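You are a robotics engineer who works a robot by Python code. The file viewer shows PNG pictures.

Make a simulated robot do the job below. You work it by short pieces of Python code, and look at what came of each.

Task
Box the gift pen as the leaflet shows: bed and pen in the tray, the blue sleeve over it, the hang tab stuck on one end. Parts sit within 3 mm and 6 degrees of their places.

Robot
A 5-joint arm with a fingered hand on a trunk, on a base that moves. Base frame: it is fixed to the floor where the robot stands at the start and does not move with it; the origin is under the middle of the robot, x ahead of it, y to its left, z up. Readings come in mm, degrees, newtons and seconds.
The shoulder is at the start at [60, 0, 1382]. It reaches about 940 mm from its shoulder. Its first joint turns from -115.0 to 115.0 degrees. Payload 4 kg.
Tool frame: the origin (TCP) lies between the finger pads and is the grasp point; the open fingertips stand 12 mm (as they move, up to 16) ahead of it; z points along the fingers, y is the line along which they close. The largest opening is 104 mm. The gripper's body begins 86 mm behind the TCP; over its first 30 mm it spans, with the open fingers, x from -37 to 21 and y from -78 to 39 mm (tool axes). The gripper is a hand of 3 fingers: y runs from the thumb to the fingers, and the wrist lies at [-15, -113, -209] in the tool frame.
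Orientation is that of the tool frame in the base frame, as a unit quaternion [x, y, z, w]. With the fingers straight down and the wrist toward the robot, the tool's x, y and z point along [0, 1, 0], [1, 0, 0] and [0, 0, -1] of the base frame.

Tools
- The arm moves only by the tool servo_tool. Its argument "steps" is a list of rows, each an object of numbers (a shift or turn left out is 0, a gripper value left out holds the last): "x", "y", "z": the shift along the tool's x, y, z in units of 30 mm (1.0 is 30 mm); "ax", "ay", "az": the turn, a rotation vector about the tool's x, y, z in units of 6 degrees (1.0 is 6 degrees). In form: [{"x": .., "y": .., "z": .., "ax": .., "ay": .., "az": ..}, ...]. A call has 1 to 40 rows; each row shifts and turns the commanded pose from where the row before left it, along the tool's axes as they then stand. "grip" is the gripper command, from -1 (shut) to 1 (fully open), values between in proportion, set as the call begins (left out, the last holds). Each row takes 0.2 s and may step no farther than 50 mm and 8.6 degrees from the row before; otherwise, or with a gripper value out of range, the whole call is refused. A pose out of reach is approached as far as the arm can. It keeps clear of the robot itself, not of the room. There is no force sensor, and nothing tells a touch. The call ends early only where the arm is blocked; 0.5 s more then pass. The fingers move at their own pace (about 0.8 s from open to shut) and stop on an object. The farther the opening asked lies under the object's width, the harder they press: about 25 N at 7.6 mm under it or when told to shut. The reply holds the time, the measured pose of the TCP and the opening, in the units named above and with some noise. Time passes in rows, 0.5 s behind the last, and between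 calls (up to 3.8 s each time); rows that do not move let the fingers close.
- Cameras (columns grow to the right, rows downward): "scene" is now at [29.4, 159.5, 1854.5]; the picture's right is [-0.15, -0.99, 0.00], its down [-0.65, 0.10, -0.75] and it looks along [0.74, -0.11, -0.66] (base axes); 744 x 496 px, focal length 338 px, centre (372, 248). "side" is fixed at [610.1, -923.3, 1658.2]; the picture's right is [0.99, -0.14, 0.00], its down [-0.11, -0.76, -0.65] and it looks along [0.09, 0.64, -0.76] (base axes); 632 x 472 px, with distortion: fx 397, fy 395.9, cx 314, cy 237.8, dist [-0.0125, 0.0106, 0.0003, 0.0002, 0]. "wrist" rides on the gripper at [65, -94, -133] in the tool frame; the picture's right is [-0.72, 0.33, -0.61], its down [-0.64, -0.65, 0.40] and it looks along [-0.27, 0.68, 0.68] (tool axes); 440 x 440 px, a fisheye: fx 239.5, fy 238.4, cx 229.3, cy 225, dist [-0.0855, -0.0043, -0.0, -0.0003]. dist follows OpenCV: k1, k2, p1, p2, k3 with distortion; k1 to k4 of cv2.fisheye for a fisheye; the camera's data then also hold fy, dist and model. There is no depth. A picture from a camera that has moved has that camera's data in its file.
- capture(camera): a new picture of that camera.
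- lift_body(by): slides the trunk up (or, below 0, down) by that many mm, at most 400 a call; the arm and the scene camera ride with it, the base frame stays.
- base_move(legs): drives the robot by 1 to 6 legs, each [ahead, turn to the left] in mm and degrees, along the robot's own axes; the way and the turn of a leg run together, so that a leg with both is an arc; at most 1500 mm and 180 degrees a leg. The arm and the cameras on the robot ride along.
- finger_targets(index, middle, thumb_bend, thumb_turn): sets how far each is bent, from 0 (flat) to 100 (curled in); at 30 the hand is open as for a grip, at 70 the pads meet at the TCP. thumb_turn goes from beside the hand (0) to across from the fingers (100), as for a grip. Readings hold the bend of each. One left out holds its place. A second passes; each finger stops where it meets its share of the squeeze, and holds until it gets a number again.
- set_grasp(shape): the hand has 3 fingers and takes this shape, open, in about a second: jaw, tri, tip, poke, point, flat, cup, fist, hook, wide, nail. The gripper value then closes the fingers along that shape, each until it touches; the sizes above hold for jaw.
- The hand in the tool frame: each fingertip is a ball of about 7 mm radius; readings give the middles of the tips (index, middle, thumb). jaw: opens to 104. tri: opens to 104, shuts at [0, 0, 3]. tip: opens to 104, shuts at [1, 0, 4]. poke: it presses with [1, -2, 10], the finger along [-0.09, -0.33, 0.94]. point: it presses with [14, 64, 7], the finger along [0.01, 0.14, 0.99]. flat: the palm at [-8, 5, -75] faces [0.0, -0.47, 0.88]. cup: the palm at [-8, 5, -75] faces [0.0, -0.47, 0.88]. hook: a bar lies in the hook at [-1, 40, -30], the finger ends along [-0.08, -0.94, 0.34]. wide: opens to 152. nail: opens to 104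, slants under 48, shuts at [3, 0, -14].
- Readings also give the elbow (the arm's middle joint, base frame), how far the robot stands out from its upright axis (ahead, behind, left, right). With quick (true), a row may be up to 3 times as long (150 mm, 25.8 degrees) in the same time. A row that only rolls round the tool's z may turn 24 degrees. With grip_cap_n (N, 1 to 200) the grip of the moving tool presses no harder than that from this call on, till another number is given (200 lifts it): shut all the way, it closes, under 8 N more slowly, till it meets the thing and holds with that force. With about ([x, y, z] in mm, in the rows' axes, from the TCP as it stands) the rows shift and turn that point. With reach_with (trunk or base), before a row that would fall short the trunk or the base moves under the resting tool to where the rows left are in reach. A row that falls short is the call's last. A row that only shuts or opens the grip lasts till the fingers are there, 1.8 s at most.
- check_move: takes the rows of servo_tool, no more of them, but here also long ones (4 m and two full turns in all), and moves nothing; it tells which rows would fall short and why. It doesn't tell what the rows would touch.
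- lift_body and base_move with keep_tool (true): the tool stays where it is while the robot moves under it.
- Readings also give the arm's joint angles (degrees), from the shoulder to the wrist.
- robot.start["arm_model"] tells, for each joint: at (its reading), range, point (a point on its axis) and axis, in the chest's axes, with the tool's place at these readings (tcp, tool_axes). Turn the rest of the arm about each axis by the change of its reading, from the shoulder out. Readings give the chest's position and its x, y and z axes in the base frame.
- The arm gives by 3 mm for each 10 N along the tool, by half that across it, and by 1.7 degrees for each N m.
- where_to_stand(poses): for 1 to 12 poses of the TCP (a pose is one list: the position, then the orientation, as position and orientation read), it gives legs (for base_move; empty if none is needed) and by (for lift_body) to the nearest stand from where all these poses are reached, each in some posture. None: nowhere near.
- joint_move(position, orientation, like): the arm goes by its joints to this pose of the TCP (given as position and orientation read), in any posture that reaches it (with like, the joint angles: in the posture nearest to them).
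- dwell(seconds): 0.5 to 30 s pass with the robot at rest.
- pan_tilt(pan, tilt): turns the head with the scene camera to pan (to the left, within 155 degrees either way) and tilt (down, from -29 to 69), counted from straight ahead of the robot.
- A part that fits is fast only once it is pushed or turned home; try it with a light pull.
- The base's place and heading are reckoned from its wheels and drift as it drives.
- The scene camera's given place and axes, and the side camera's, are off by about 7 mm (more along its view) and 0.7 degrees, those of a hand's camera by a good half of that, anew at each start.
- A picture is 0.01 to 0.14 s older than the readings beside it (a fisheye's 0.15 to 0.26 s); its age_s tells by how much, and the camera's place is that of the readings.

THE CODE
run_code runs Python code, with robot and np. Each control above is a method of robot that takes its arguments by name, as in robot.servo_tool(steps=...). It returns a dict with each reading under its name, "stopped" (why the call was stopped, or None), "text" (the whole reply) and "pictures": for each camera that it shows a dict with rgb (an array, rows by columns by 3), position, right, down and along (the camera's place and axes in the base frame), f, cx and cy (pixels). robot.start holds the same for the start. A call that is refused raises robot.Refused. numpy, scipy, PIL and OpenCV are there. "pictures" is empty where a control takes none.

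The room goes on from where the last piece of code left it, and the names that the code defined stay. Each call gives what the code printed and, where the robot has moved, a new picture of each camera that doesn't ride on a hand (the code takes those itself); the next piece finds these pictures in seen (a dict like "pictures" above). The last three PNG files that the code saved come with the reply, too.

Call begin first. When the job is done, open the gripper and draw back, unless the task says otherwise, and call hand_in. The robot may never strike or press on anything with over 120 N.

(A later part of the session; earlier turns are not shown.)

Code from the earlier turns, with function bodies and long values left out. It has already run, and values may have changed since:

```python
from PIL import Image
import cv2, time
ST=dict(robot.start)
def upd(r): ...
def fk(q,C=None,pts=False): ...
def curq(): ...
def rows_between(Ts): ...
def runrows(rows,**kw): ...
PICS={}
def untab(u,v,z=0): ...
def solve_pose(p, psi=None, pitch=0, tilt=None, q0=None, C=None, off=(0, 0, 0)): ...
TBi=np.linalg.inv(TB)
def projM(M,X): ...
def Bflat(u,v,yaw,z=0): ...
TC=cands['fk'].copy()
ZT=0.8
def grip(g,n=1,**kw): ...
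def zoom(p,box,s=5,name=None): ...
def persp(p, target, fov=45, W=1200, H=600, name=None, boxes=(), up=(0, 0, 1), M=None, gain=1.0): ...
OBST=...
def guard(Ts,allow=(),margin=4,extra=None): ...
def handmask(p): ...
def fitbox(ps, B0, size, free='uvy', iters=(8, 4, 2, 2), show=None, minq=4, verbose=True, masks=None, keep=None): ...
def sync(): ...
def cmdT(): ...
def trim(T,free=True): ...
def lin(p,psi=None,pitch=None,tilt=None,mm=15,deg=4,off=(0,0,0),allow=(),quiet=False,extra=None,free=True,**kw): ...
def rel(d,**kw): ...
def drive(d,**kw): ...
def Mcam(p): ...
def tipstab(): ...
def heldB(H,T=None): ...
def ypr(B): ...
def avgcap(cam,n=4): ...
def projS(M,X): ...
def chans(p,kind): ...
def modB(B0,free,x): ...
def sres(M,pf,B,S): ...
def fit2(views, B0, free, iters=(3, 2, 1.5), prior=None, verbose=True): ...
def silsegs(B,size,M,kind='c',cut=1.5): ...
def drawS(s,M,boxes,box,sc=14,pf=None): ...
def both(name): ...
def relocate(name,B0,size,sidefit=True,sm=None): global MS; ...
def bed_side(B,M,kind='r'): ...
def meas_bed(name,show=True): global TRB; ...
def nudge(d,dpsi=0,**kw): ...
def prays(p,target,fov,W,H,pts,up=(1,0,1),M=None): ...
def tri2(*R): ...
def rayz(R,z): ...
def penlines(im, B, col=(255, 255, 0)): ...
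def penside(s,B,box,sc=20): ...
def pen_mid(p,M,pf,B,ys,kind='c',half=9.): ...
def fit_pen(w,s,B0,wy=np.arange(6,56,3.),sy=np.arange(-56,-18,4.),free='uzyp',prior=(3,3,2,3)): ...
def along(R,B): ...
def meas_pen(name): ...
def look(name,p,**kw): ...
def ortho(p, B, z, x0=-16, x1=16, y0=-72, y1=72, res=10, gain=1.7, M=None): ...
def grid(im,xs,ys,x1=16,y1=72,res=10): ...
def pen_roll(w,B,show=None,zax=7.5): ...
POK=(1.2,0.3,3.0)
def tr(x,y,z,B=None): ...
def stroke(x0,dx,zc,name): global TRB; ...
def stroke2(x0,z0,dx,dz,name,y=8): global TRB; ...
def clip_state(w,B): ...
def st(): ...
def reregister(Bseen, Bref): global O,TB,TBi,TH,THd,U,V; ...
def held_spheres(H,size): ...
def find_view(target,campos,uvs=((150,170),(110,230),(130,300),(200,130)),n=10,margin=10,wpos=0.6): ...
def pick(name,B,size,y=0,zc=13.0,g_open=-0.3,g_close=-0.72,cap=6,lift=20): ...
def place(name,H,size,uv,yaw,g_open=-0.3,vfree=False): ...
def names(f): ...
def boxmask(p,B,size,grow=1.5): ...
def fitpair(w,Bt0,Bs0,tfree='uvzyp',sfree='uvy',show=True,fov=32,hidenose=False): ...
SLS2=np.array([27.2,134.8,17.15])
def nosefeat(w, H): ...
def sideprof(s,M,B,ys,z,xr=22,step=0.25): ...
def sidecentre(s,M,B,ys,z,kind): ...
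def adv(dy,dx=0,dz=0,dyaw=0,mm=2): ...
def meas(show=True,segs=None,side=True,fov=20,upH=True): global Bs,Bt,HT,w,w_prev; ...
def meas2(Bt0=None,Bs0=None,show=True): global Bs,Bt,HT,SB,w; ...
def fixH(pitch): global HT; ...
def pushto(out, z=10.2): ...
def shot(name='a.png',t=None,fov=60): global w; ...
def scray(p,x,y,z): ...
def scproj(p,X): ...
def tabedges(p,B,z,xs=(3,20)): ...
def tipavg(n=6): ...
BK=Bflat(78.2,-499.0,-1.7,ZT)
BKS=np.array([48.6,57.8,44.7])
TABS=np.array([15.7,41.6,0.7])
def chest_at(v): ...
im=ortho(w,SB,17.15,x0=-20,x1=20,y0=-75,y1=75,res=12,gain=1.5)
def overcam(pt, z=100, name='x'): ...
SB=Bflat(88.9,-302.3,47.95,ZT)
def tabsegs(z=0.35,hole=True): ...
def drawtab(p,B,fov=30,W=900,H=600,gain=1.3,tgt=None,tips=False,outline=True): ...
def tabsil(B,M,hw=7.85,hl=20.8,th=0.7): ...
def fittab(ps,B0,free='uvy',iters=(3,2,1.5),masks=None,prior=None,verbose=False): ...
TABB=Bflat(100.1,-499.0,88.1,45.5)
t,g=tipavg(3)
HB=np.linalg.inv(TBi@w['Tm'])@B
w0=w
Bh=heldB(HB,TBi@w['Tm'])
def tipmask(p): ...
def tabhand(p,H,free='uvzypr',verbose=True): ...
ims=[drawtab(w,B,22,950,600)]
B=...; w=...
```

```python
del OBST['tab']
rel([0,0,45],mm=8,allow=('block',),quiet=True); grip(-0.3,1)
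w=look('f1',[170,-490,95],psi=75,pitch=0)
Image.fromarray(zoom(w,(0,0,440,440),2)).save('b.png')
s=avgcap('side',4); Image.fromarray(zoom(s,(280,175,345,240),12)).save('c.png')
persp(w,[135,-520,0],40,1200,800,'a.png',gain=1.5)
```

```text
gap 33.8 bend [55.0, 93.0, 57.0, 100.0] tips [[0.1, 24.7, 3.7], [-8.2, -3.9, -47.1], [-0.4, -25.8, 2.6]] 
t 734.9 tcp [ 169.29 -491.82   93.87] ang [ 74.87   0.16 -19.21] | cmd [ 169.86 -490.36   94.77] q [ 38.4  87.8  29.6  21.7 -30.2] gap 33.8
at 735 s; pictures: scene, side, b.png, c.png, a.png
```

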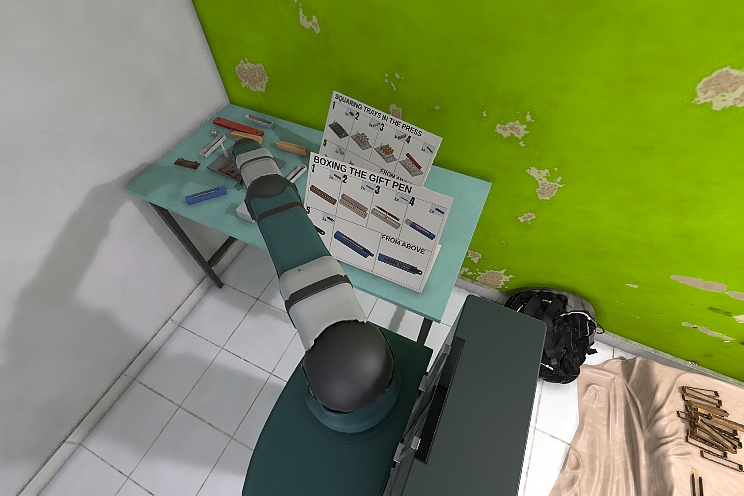

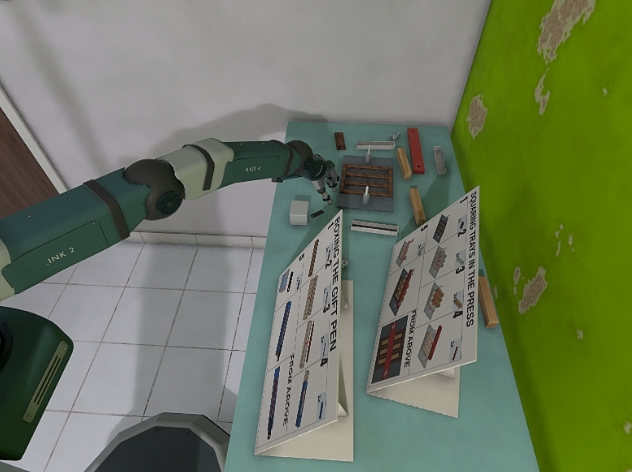

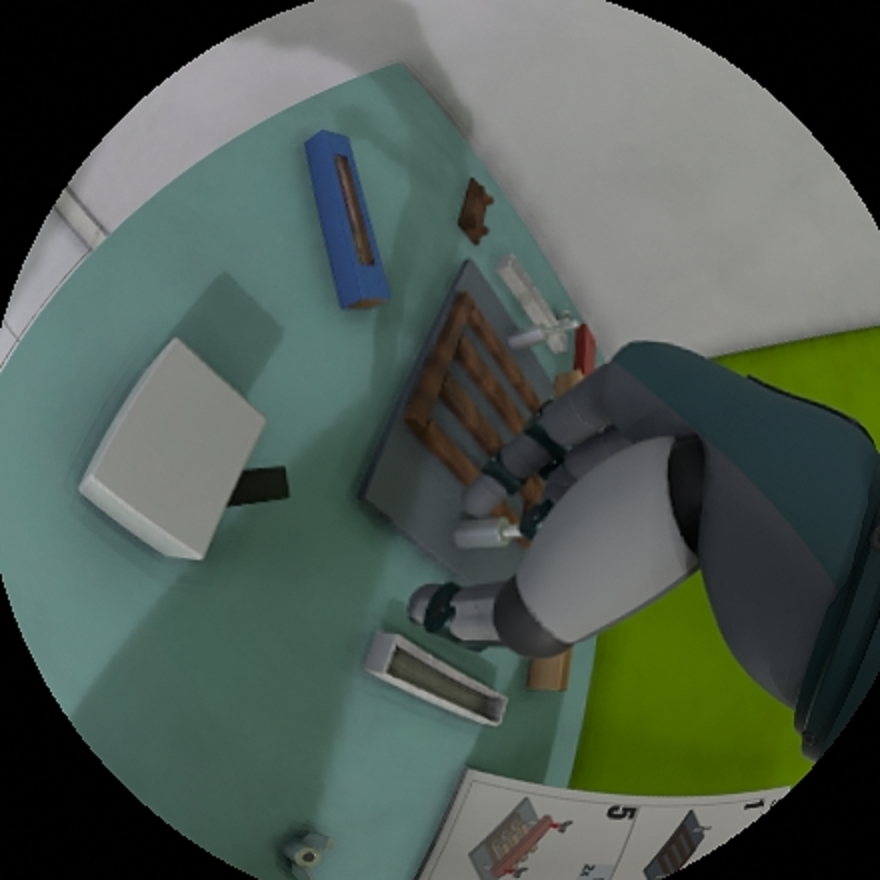

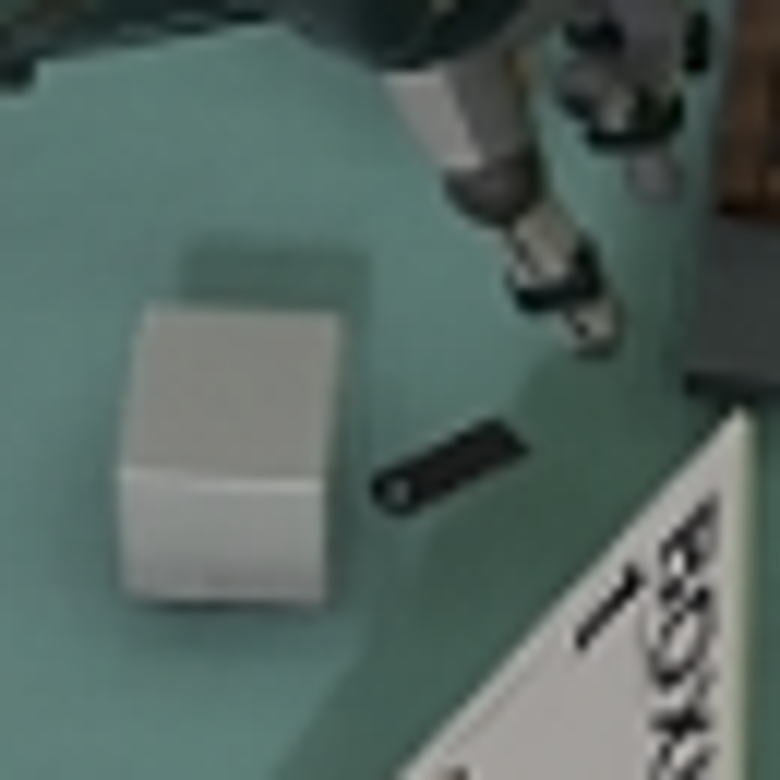

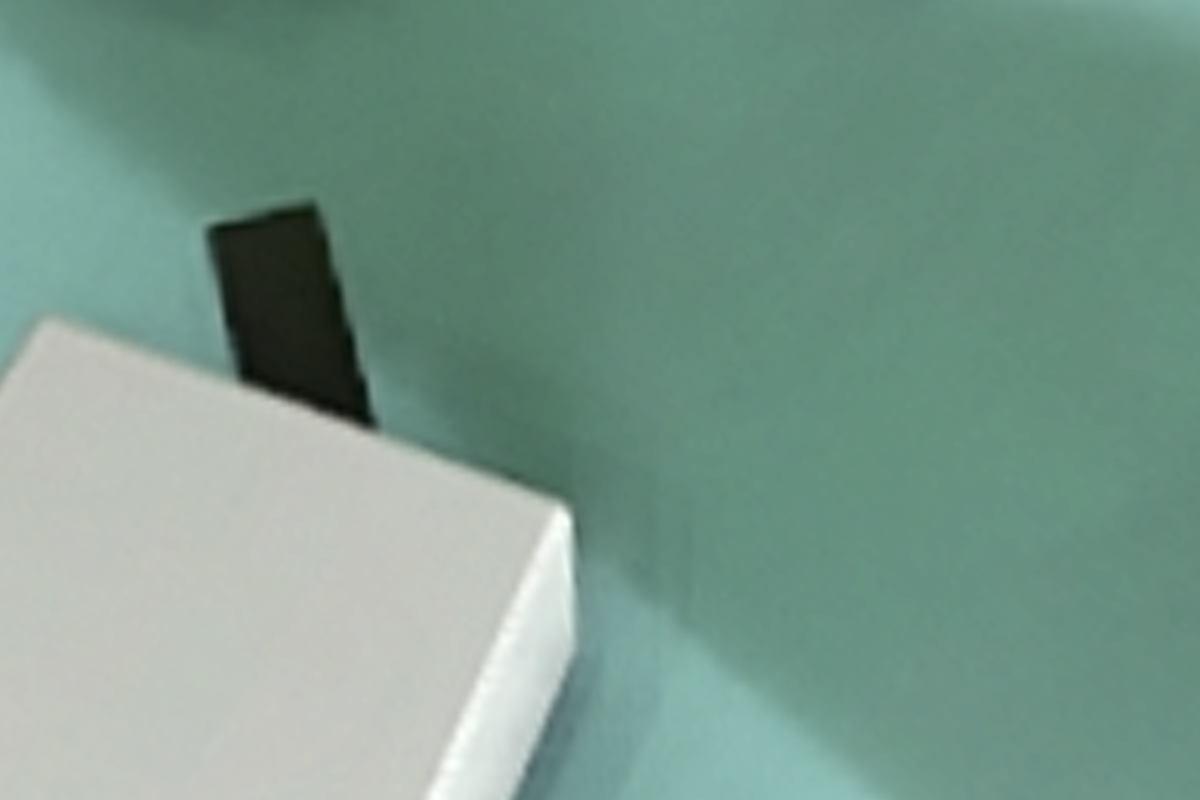

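```python
lin([100,-600,150],tilt=0,pitch=0,mm=20,deg=4)
drive(330)
TABB=Bflat(137,-487,-57,ZT)
w=overcam([130,-490],80,'f2')
Bn,_=fitbox([w],BK,BKS,iters=(6,4,2,2)); 
Image.fromarray(zoom(w,(0,0,440,440),2)).save('b.png')
im=ortho(w,Bflat(137,-487,0,0),ZT+0.5,x0=-35,x1=35,y0=-35,y1=35,res=14,gain=2.0); Image.fromarray(grid(im,[0],[0],35,35,14)).save('a.png')
```

```text
t 737.8 tcp [  99.16 -601.75  149.97] ang [48.17  0.02  0.08] | cmd [  99.83 -600.35  149.99] q [41.3 55.9 84.9  2.2  0.1] gap 33.8
base tab [-328.39 -842.33] hd 89.19878518870455 shoulder [-328.16 -778.41  450.79] tcp [ 110.41 -273.19  148.1 ]
Traceback (most recent call last):
  File "code153", line 5, in <module>
    w=overcam([130,-490],80,'f2')
  File "code143", line 6, in overcam
    q,_,e=solve_pose(untab(*p),tilt=0,pitch=0,q0=curq()); c=(TBi@fk(q)@TC)[:3,3]; p[:2]+=np.array(pt[:2])-c[:2]
                                                                                  ^^^^^^^^^^^^^^^^^^^^^^^^^^^^^
numpy._core._exceptions._UFuncOutputCastingError: Cannot cast ufunc 'add' output from dtype('float64') to dtype('int64') with casting rule 'same_kind'
at 740 s; pictures: scene, side
```

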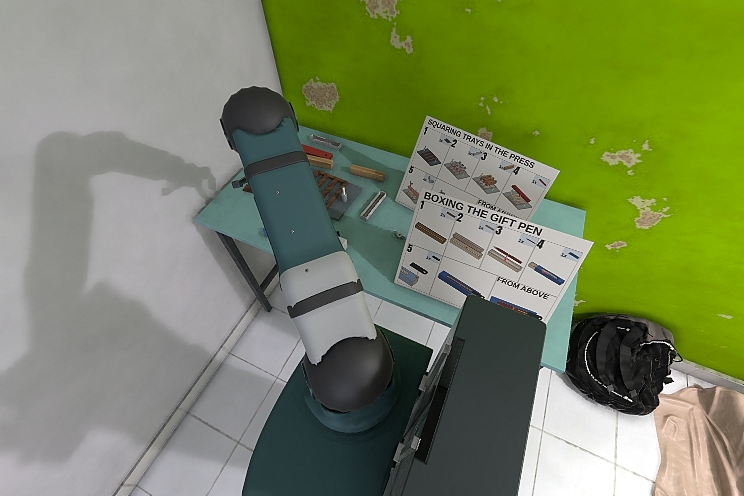

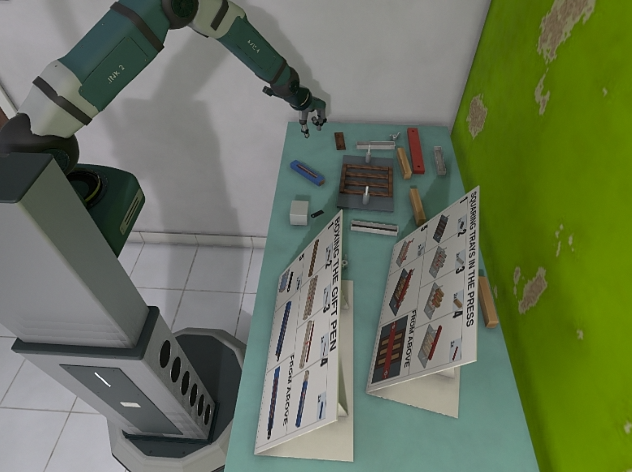

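```python
lin([200,-480,130],tilt=0,pitch=0,mm=25,quiet=True)
w=look('f2',[235,-505,45],tilt=0,pitch=0); print(Mcam(w)[:3,3])
Bn,_=fitbox([w],BK,BKS,iters=(6,4,2,2))
w=avgcap('wrist',8); PICS['f2']=w
Image.fromarray(zoom(w,(0,0,440,440),2)).save('b.png')
im=ortho(w,Bflat(137,-487,0,0),ZT+0.5,x0=-35,x1=35,y0=-35,y1=35,res=14,gain=2.5); Image.fromarray(grid(im,[0],[0],35,35,14)).save('a.png')
```

```text
t 744.3 tcp [ 233.96 -504.69   45.59] ang [24.66 -0.   -0.04] | cmd [ 234.65 -504.9    45.2 ] q [ 64.5  65.5  88.7 -11.2  -0.1] gap 34.1
[ 122.39 -482.61  171.7 ]
fit [  76.38 -514.52    0.8 ] yaw,pitch,roll [-1.94  0.    0.  ] size [48.6 57.8 44.7] n 31 med|e| 0.06
at 745 s; pictures: scene, side, b.png, a.png
```

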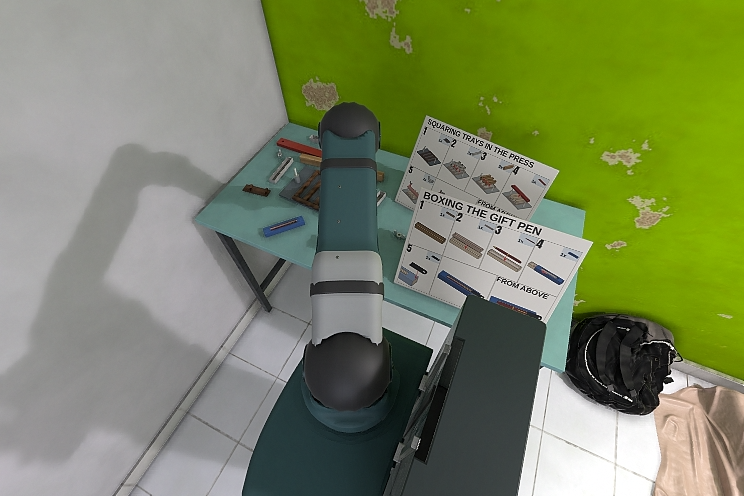

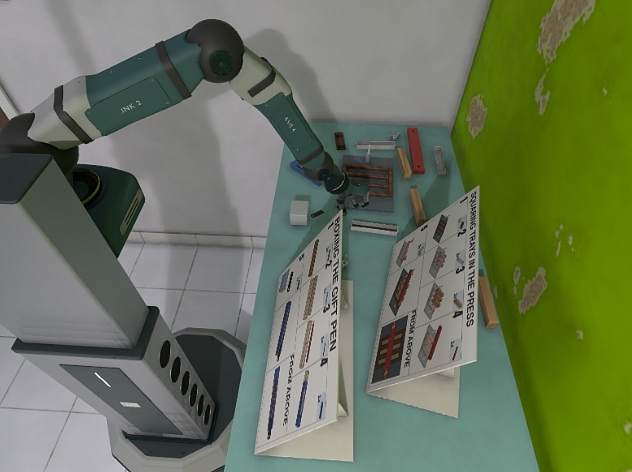

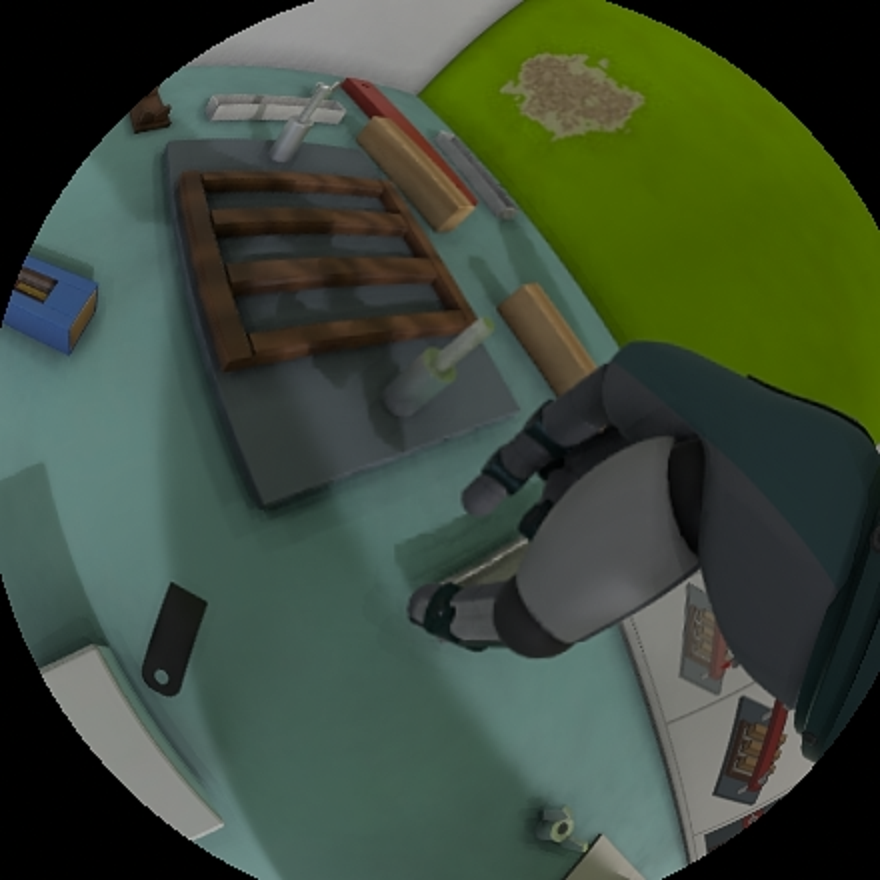

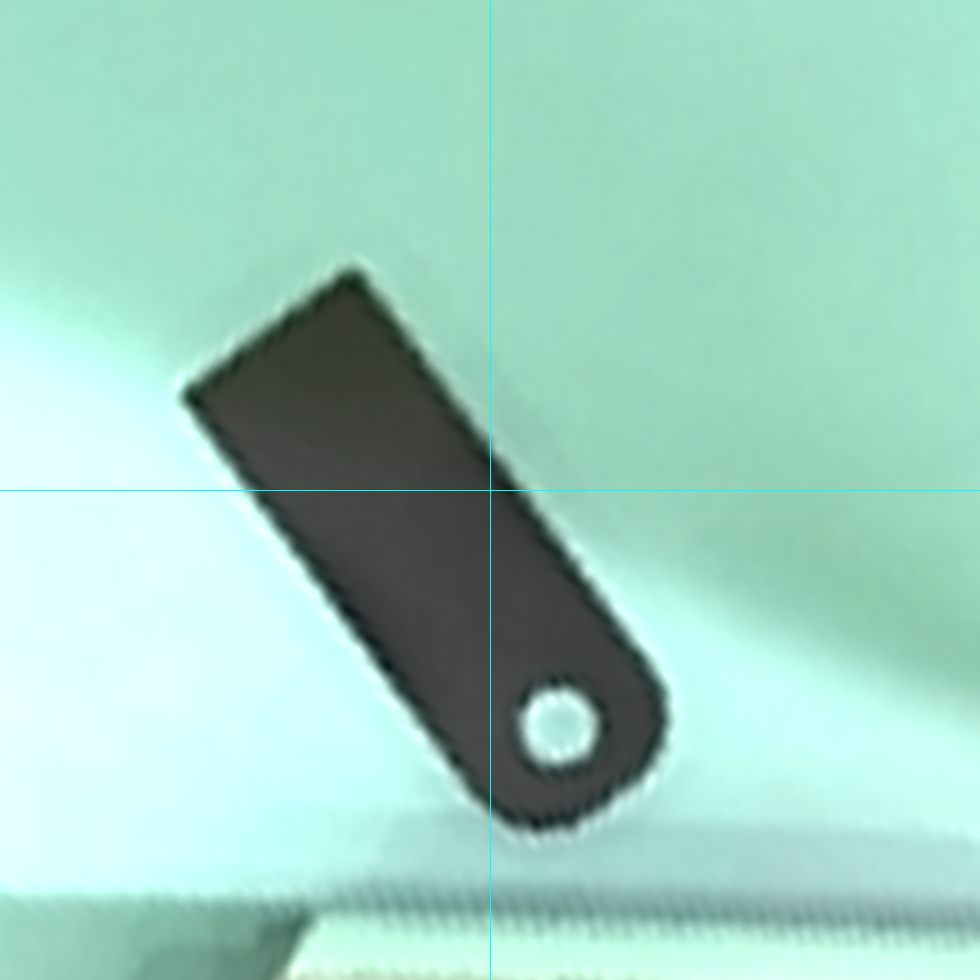

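```python
for k,n in (('leaf1','a.png'),('leaf2','b.png')):
    p=PICS[k]; print(k,p['rgb'].shape); Image.fromarray(cv2.resize(p['rgb'],None,fx=3 if p['rgb'].shape[1]<500 else 2.5,fy=3 if p['rgb'].shape[1]<500 else 2.5,interpolation=cv2.INTER_CUBIC)).save(n)
```

```text
leaf1 (440, 440, 3)
leaf2 (440, 440, 3)
at 745 s; pictures: a.png, b.png
```

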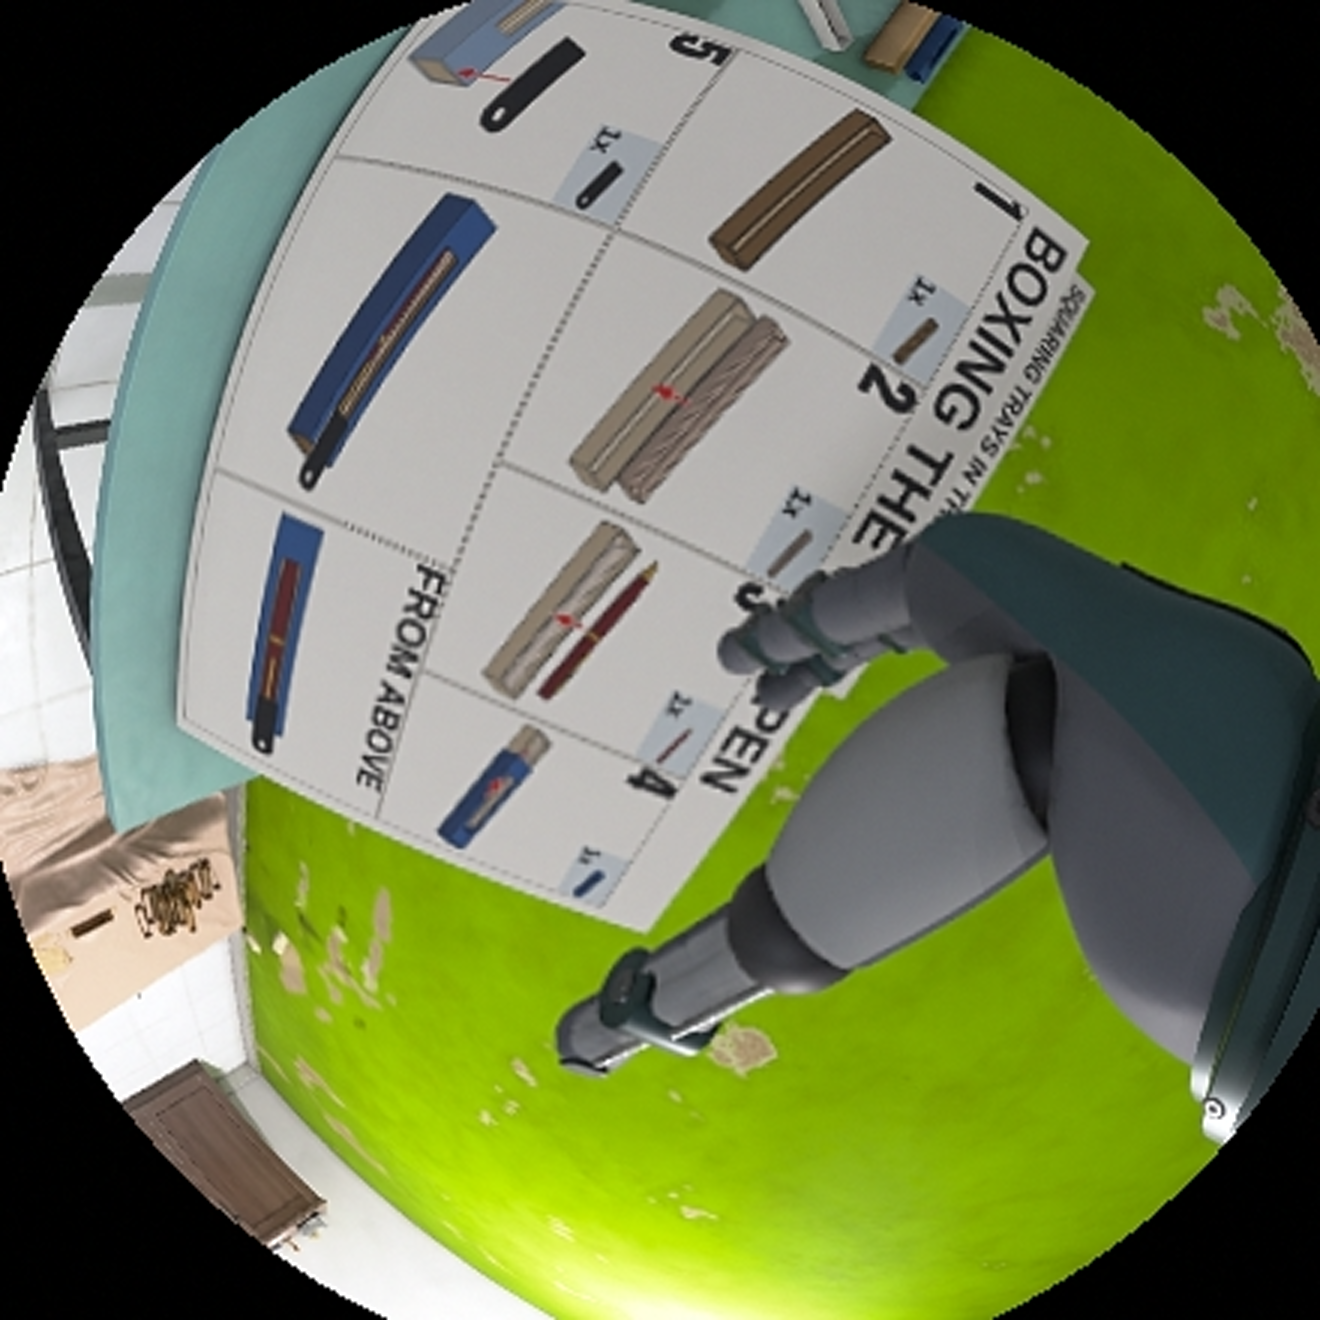

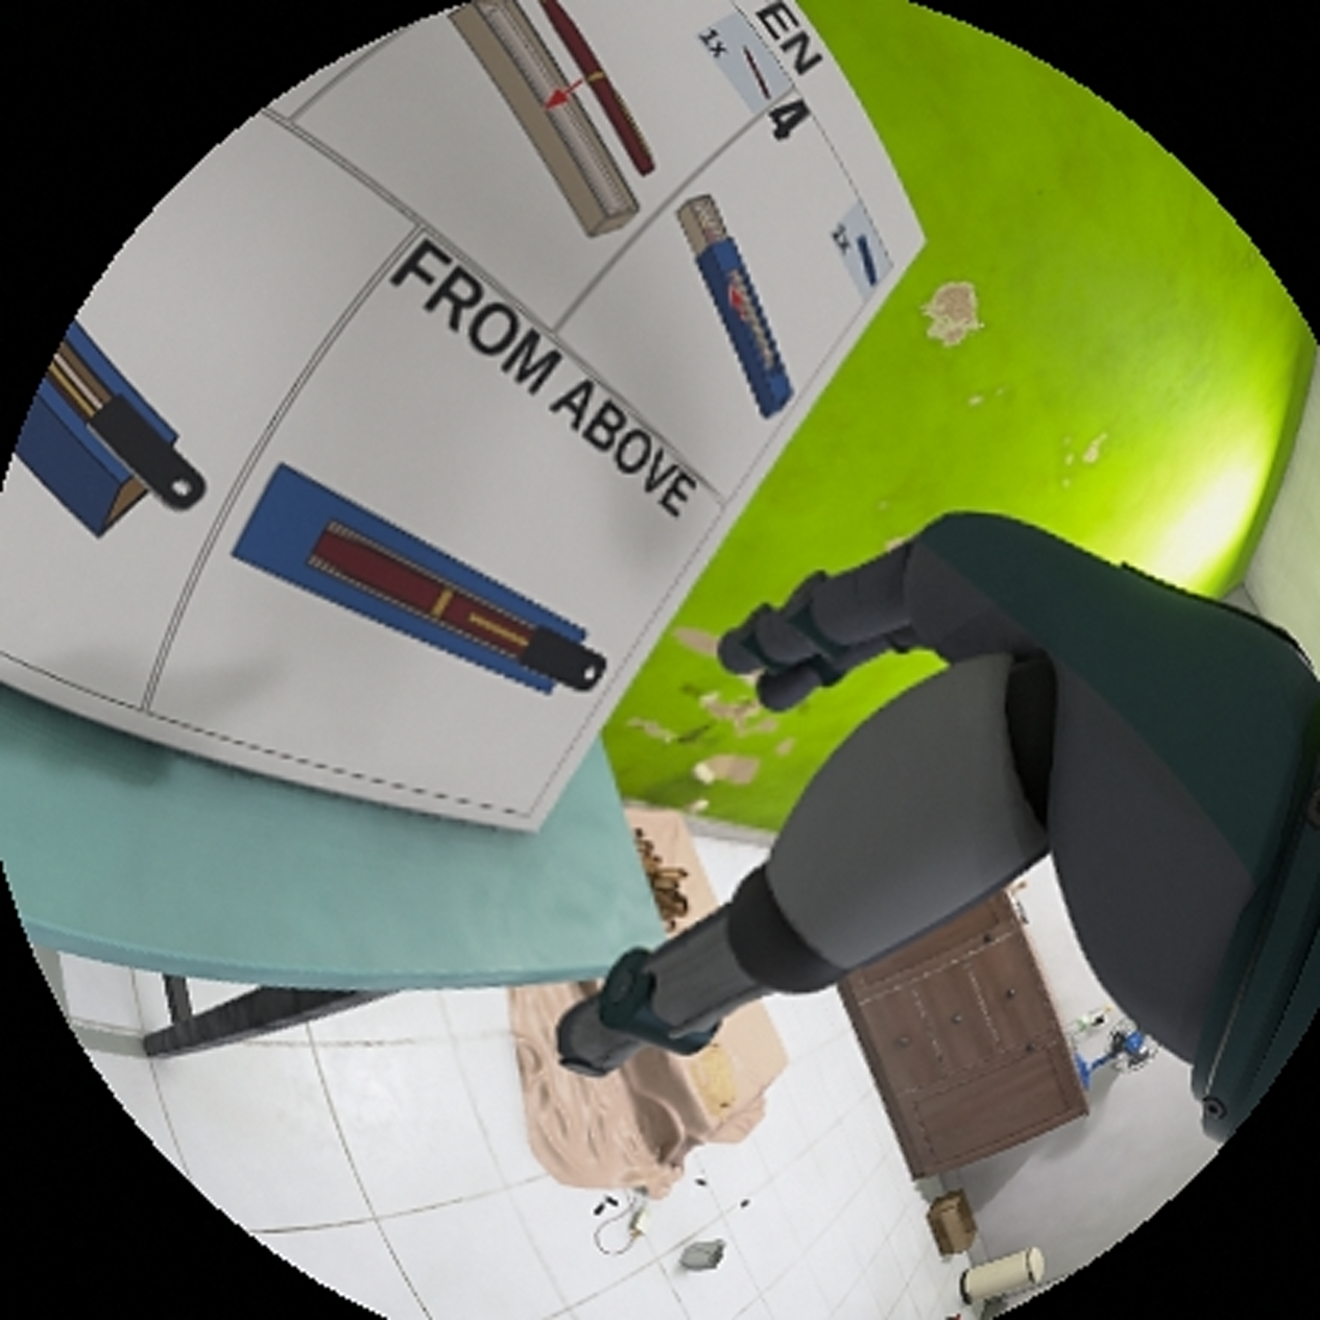

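```python
lin([200,-470,120],tilt=0,pitch=0,mm=25,quiet=True)
upd(robot.set_grasp(shape='poke'))
w=look('g6',[150,-400,130],tilt=0,pitch=0)
Bs,_=fitbox([w],SB,SLS2,iters=(8,4,2,1.5)); Bn,_=fitbox([w],BK,BKS,iters=(6,4,2,2))
TABB=fittab([w],Bflat(132,-484,-53,ZT),iters=(8,4,2,1.5),verbose=True)
im=ortho(w,Bflat(80,-380,0,0),ZT,x0=-130,x1=130,y0=-190,y1=190,res=4,gain=1.3); Image.fromarray(grid(im,[-90,-80,0],[0],130,190,4)).save('a.png')
```

```text
t 749.4 tcp [ 150.62 -400.05  129.66] ang [36.97  0.17 -0.06] | cmd [ 150.12 -400.01  129.93] q [52.2 52.2 98.4 -7.4 -0.1] gap 0.1
fit [  90.98 -306.02    0.8 ] yaw,pitch,roll [47.77  0.    0.  ] size [ 27.2  134.8   17.15] n 164 med|e| 0.02
fit [  80.47 -502.96    0.8 ] yaw,pitch,roll [-2.12  0.    0.  ] size [48.6 57.8 44.7] n 84 med|e| 0.19
fit [ 130.44 -483.2     0.8 ] ypr [-53.27   0.     0.  ]
     [(0, 16, 0.04), (1, 16, -0.07), (2, 6, 0.0), (9, 1, 0.79), (10, 1, -0.25), (11, 1, -0.13)]
at 750 s; pictures: scene, side, a.png
```

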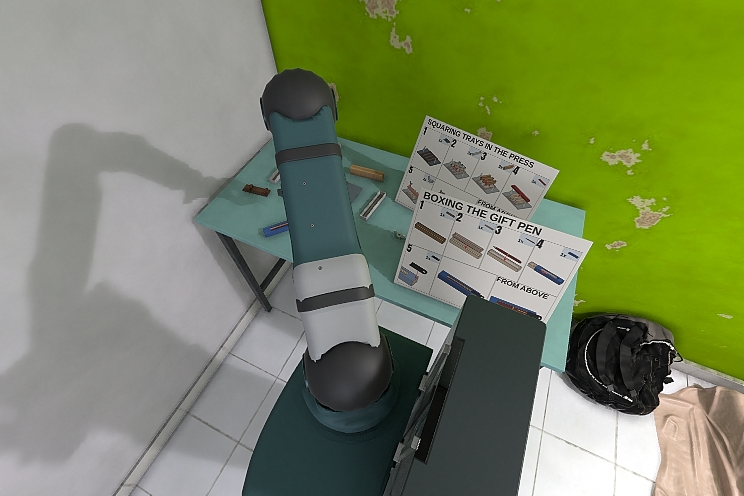

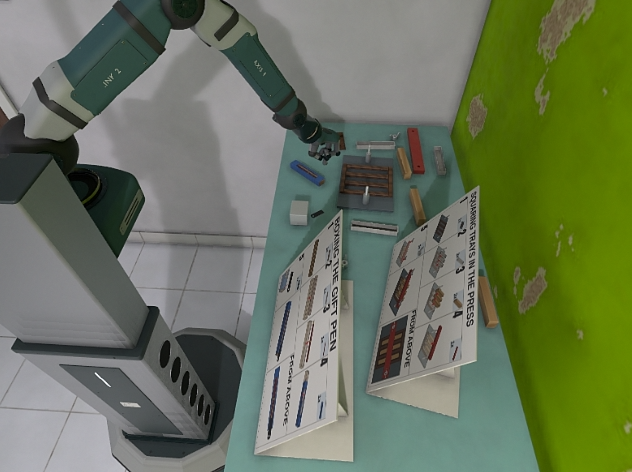

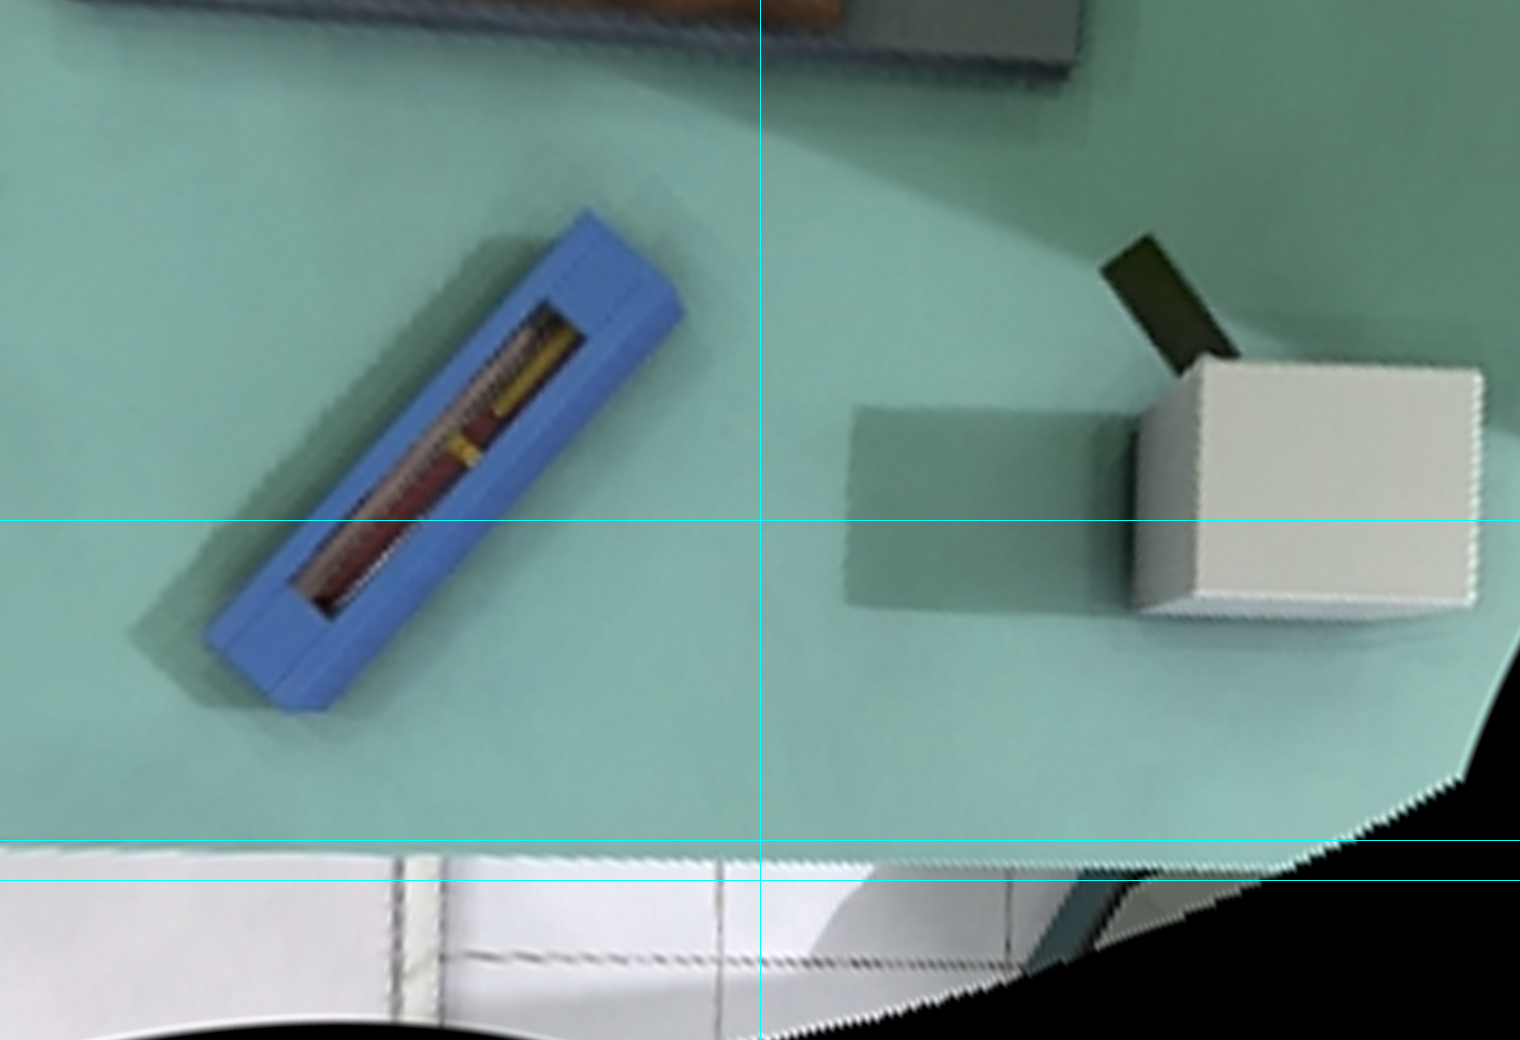

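```python
reregister(Bs,SB); sync()
TABB=fittab([w],Bflat(128,-480,-53,ZT),iters=(6,4,2,1.5)); print(TABB[:3,3],ypr(TABB)); OBST['tab']=(TABB,TABS)
def rotB(B,c,deg):
    C=tr(*c,0,B); R=Bflat(0,0,deg,0); D=Bflat(C[0],C[1],0,0)@R@Bflat(-C[0],-C[1],0,0); return D@B
def path(pts,tilt=0,pitch=0,off=POK,allow=(),free=False):
    Ts=[cmdT()]; q=curq()
    for p in pts:
        q,_,e=solve_pose(untab(*p),tilt=tilt,pitch=pitch,q0=q,off=off); assert e<0.3; Ts.append(fk(q))
    guard(Ts,allow); r=runrows(rows_between(Ts)+[{}])
    if r['stopped']: sync()
    else: trim(Ts[-1],free)
def seebox(B0,it=(8,4,2,1.5),name='a.png'):
    global w,SB
    upd(robot.dwell(seconds=0.5)); w=avgcap('wrist',2); SB,_=fitbox([w],B0,SLS2,iters=it); OBST['sleeve']=(SB,SLS2)
    if name: persp(w,SB[:3,3]+[0,0,8],70,1100,700,name,boxes=[(SB,SLS2)],gain=1.3)
    return SB
def arc(deg,yp=-55,yc=27,side=1,z=10.5):
    n=int(abs(deg)/2.5); pts=[]
    for i in range(n+1):
        B=rotB(SB,(0,yc),deg*i/n); p=tr(side*20.3,yp,0,B); p[2]=z; pts.append(p)
    path(pts,allow=('table','sleeve')); return B
p=tr(28,-55,0,SB); lin([p[0],p[1],70],tilt=0,pitch=0,off=POK,mm=20,quiet=True); lin([p[0],p[1],10.5],tilt=0,pitch=0,off=POK,mm=8,allow=('table',))
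p=tr(21.5,-55,0,SB); lin([p[0],p[1],10.5],tilt=0,pitch=0,off=POK,mm=2,allow=('table','sleeve'),quiet=True)
B=arc(-30); print('expect',B[:3,3],ypr(B)); seebox(B); print((tipstab()[0]-SB[:3,3])@SB[:3,:3])
```

```text
frame moved [ 2.08 -3.72  0.  ] -0.18052750533802916
[ 128.91 -479.35    0.8 ] [-53.09   0.     0.  ]
t 753.4 tcp [ 149.61 -320.06   14.86] ang [42.21  0.02  0.08] | cmd [ 149.26 -319.64   13.95] q [47.  73.7 75.9 -6.6  0.1] gap 0.1
expect [  77.17 -309.9     0.8 ] [17.95  0.    0.  ]
fit [  77.85 -315.27    0.8 ] yaw,pitch,roll [15.76  0.    0.  ] size [ 27.2  134.8   17.15] n 23 med|e| 0.48
[ 22.54 -47.9   10.1 ]
at 758 s; pictures: scene, side, a.png
```

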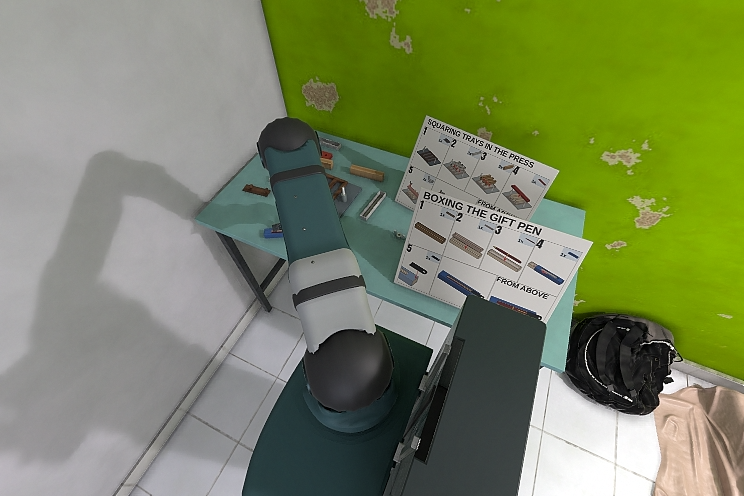

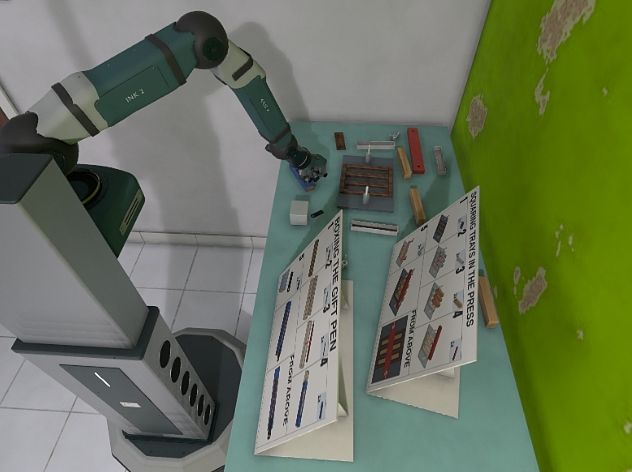

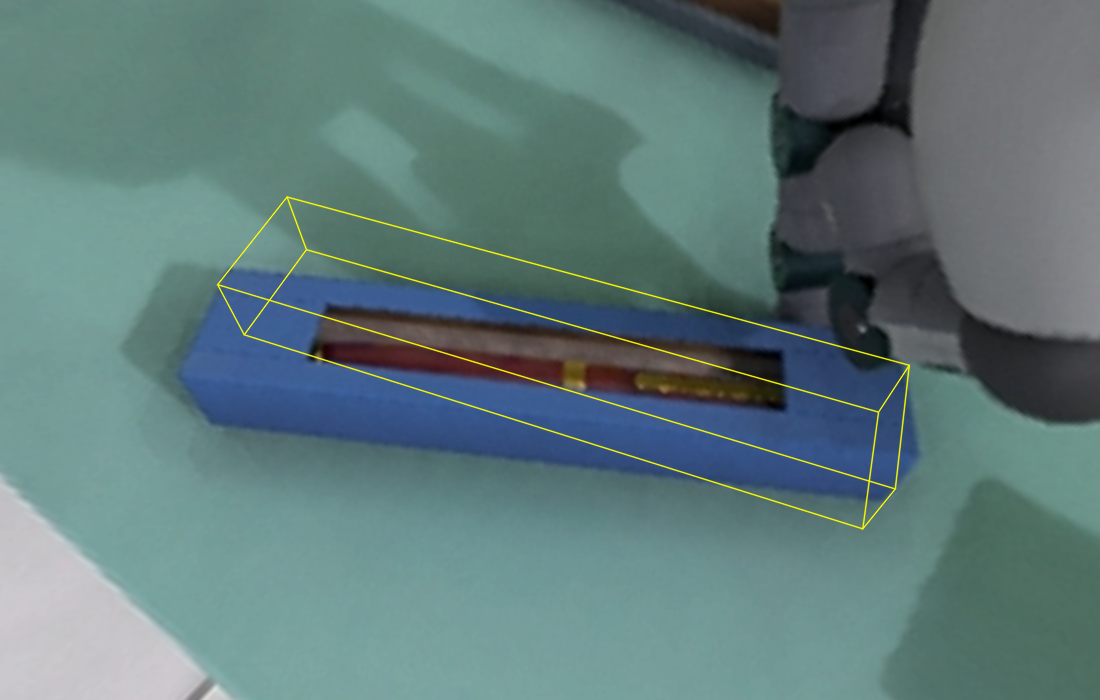

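```python
from scipy.optimize import minimize
def bluefind(p,B0):
    a=p['rgbf']; bl=((a[...,2]-a[...,1])>0.22*a[...,2])&(a[...,2]>35)&((a[...,2]-a[...,0])>0.35*a[...,2])
    hm=handmask(p); roi=boxmask(p,B0,SLS2,45); bl&=roi; bl=cv2.morphologyEx(bl.astype(np.uint8),cv2.MORPH_CLOSE,np.ones((21,21),np.uint8))>0
    ok=roi&~hm
    def c(x):
        m=boxmask(p,Bflat(x[0],x[1],x[2],ZT),SLS2,0); return ((m^bl)&ok).sum()
    x0=np.r_[B0[:2,3],ypr(B0)[0]]; best=min((minimize(c,x0+d,method='Nelder-Mead',options=dict(initial_simplex=x0+d+np.r_[np.zeros((1,3)),np.eye(3)*6],xatol=.3,fatol=3)) for d in ([0,0,0],[0,0,12],[0,0,-12])),key=lambda r:r.fun)
    return Bflat(*best.x,ZT)
def seebox(B0,it=(4,2,1.5),name='a.png'):
    global w,SB
    upd(robot.dwell(seconds=0.5)); w=avgcap('wrist',2); SB,_=fitbox([w],bluefind(w,B0),SLS2,iters=it); OBST['sleeve']=(SB,SLS2)
    if name: persp(w,SB[:3,3]+[0,0,8],70,1100,700,name,boxes=[(SB,SLS2)],gain=1.3)
    return SB
Bold=Bflat(88.9,-302.3,47.95,ZT)
seebox(B); print((tipstab()[0]-SB[:3,3])@SB[:3,:3])
D=np.linalg.inv(Bold)@SB; c=np.linalg.solve(np.eye(2)-D[:2,:2],D[:2,3]); print('centre of turn',c)
```

```text
fit [  70.71 -318.88    0.8 ] yaw,pitch,roll [28.16  0.    0.  ] size [ 27.2  134.8   17.15] n 148 med|e| 0.24
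[ 19.77 -51.83  10.1 ]
centre of turn [-5.38 71.4 ]
at 759 s; pictures: scene, side, a.png
```

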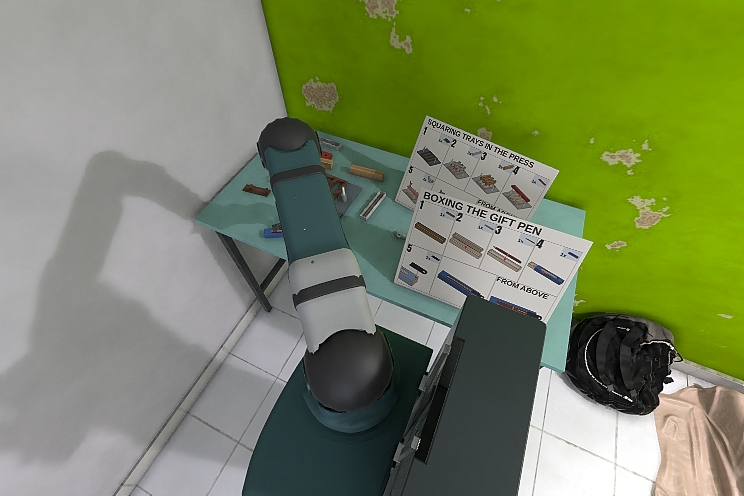

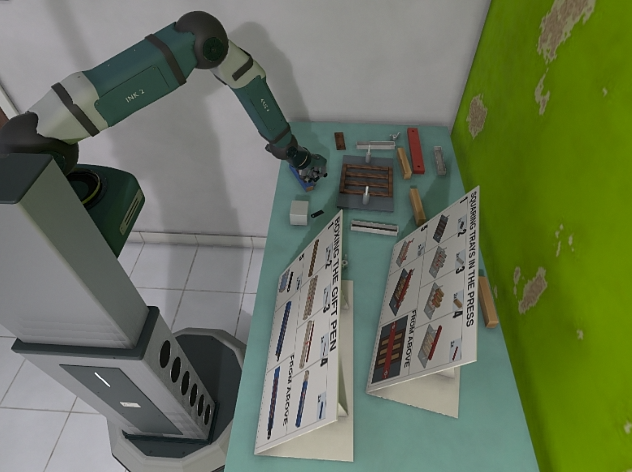

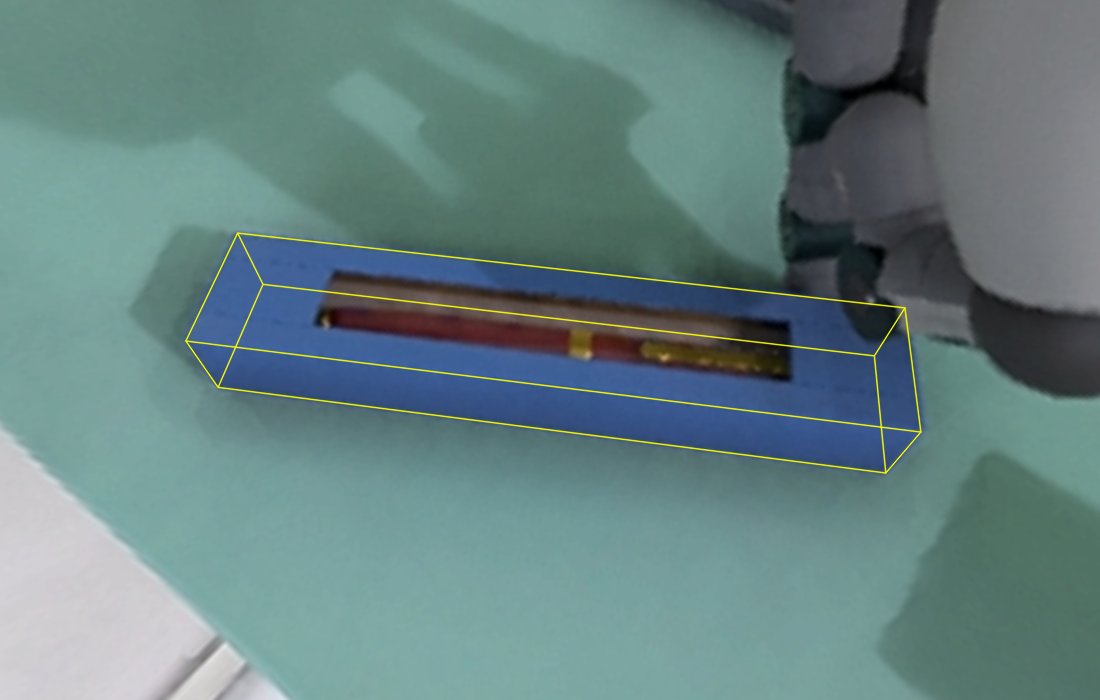

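```python
B=arc(-22,yp=-53,yc=70); seebox(B,name=None); print('cap end',tr(0,-67.4,0,SB),(tipstab()[0]-SB[:3,3])@SB[:3,:3])
B=arc(-15-ypr(SB)[0],yp=-53,yc=70); seebox(B); print('cap end',tr(0,-67.4,0,SB),(tipstab()[0]-SB[:3,3])@SB[:3,:3])
```

```text
fit [  44.46 -330.07    0.8 ] yaw,pitch,roll [6.99 0.   0.  ] size [ 27.2  134.8   17.15] n 149 med|e| 0.13
cap end [  52.66 -396.96    0.8 ] [ 19.84 -49.67   8.91]
fit [  17.18 -330.1     0.8 ] yaw,pitch,roll [-14.92   0.     0.  ] size [ 27.2  134.8   17.15] n 149 med|e| 0.16
cap end [  -0.17 -395.23    0.8 ] [ 19.18 -49.69  10.52]
at 764 s; pictures: scene, side, a.png
```

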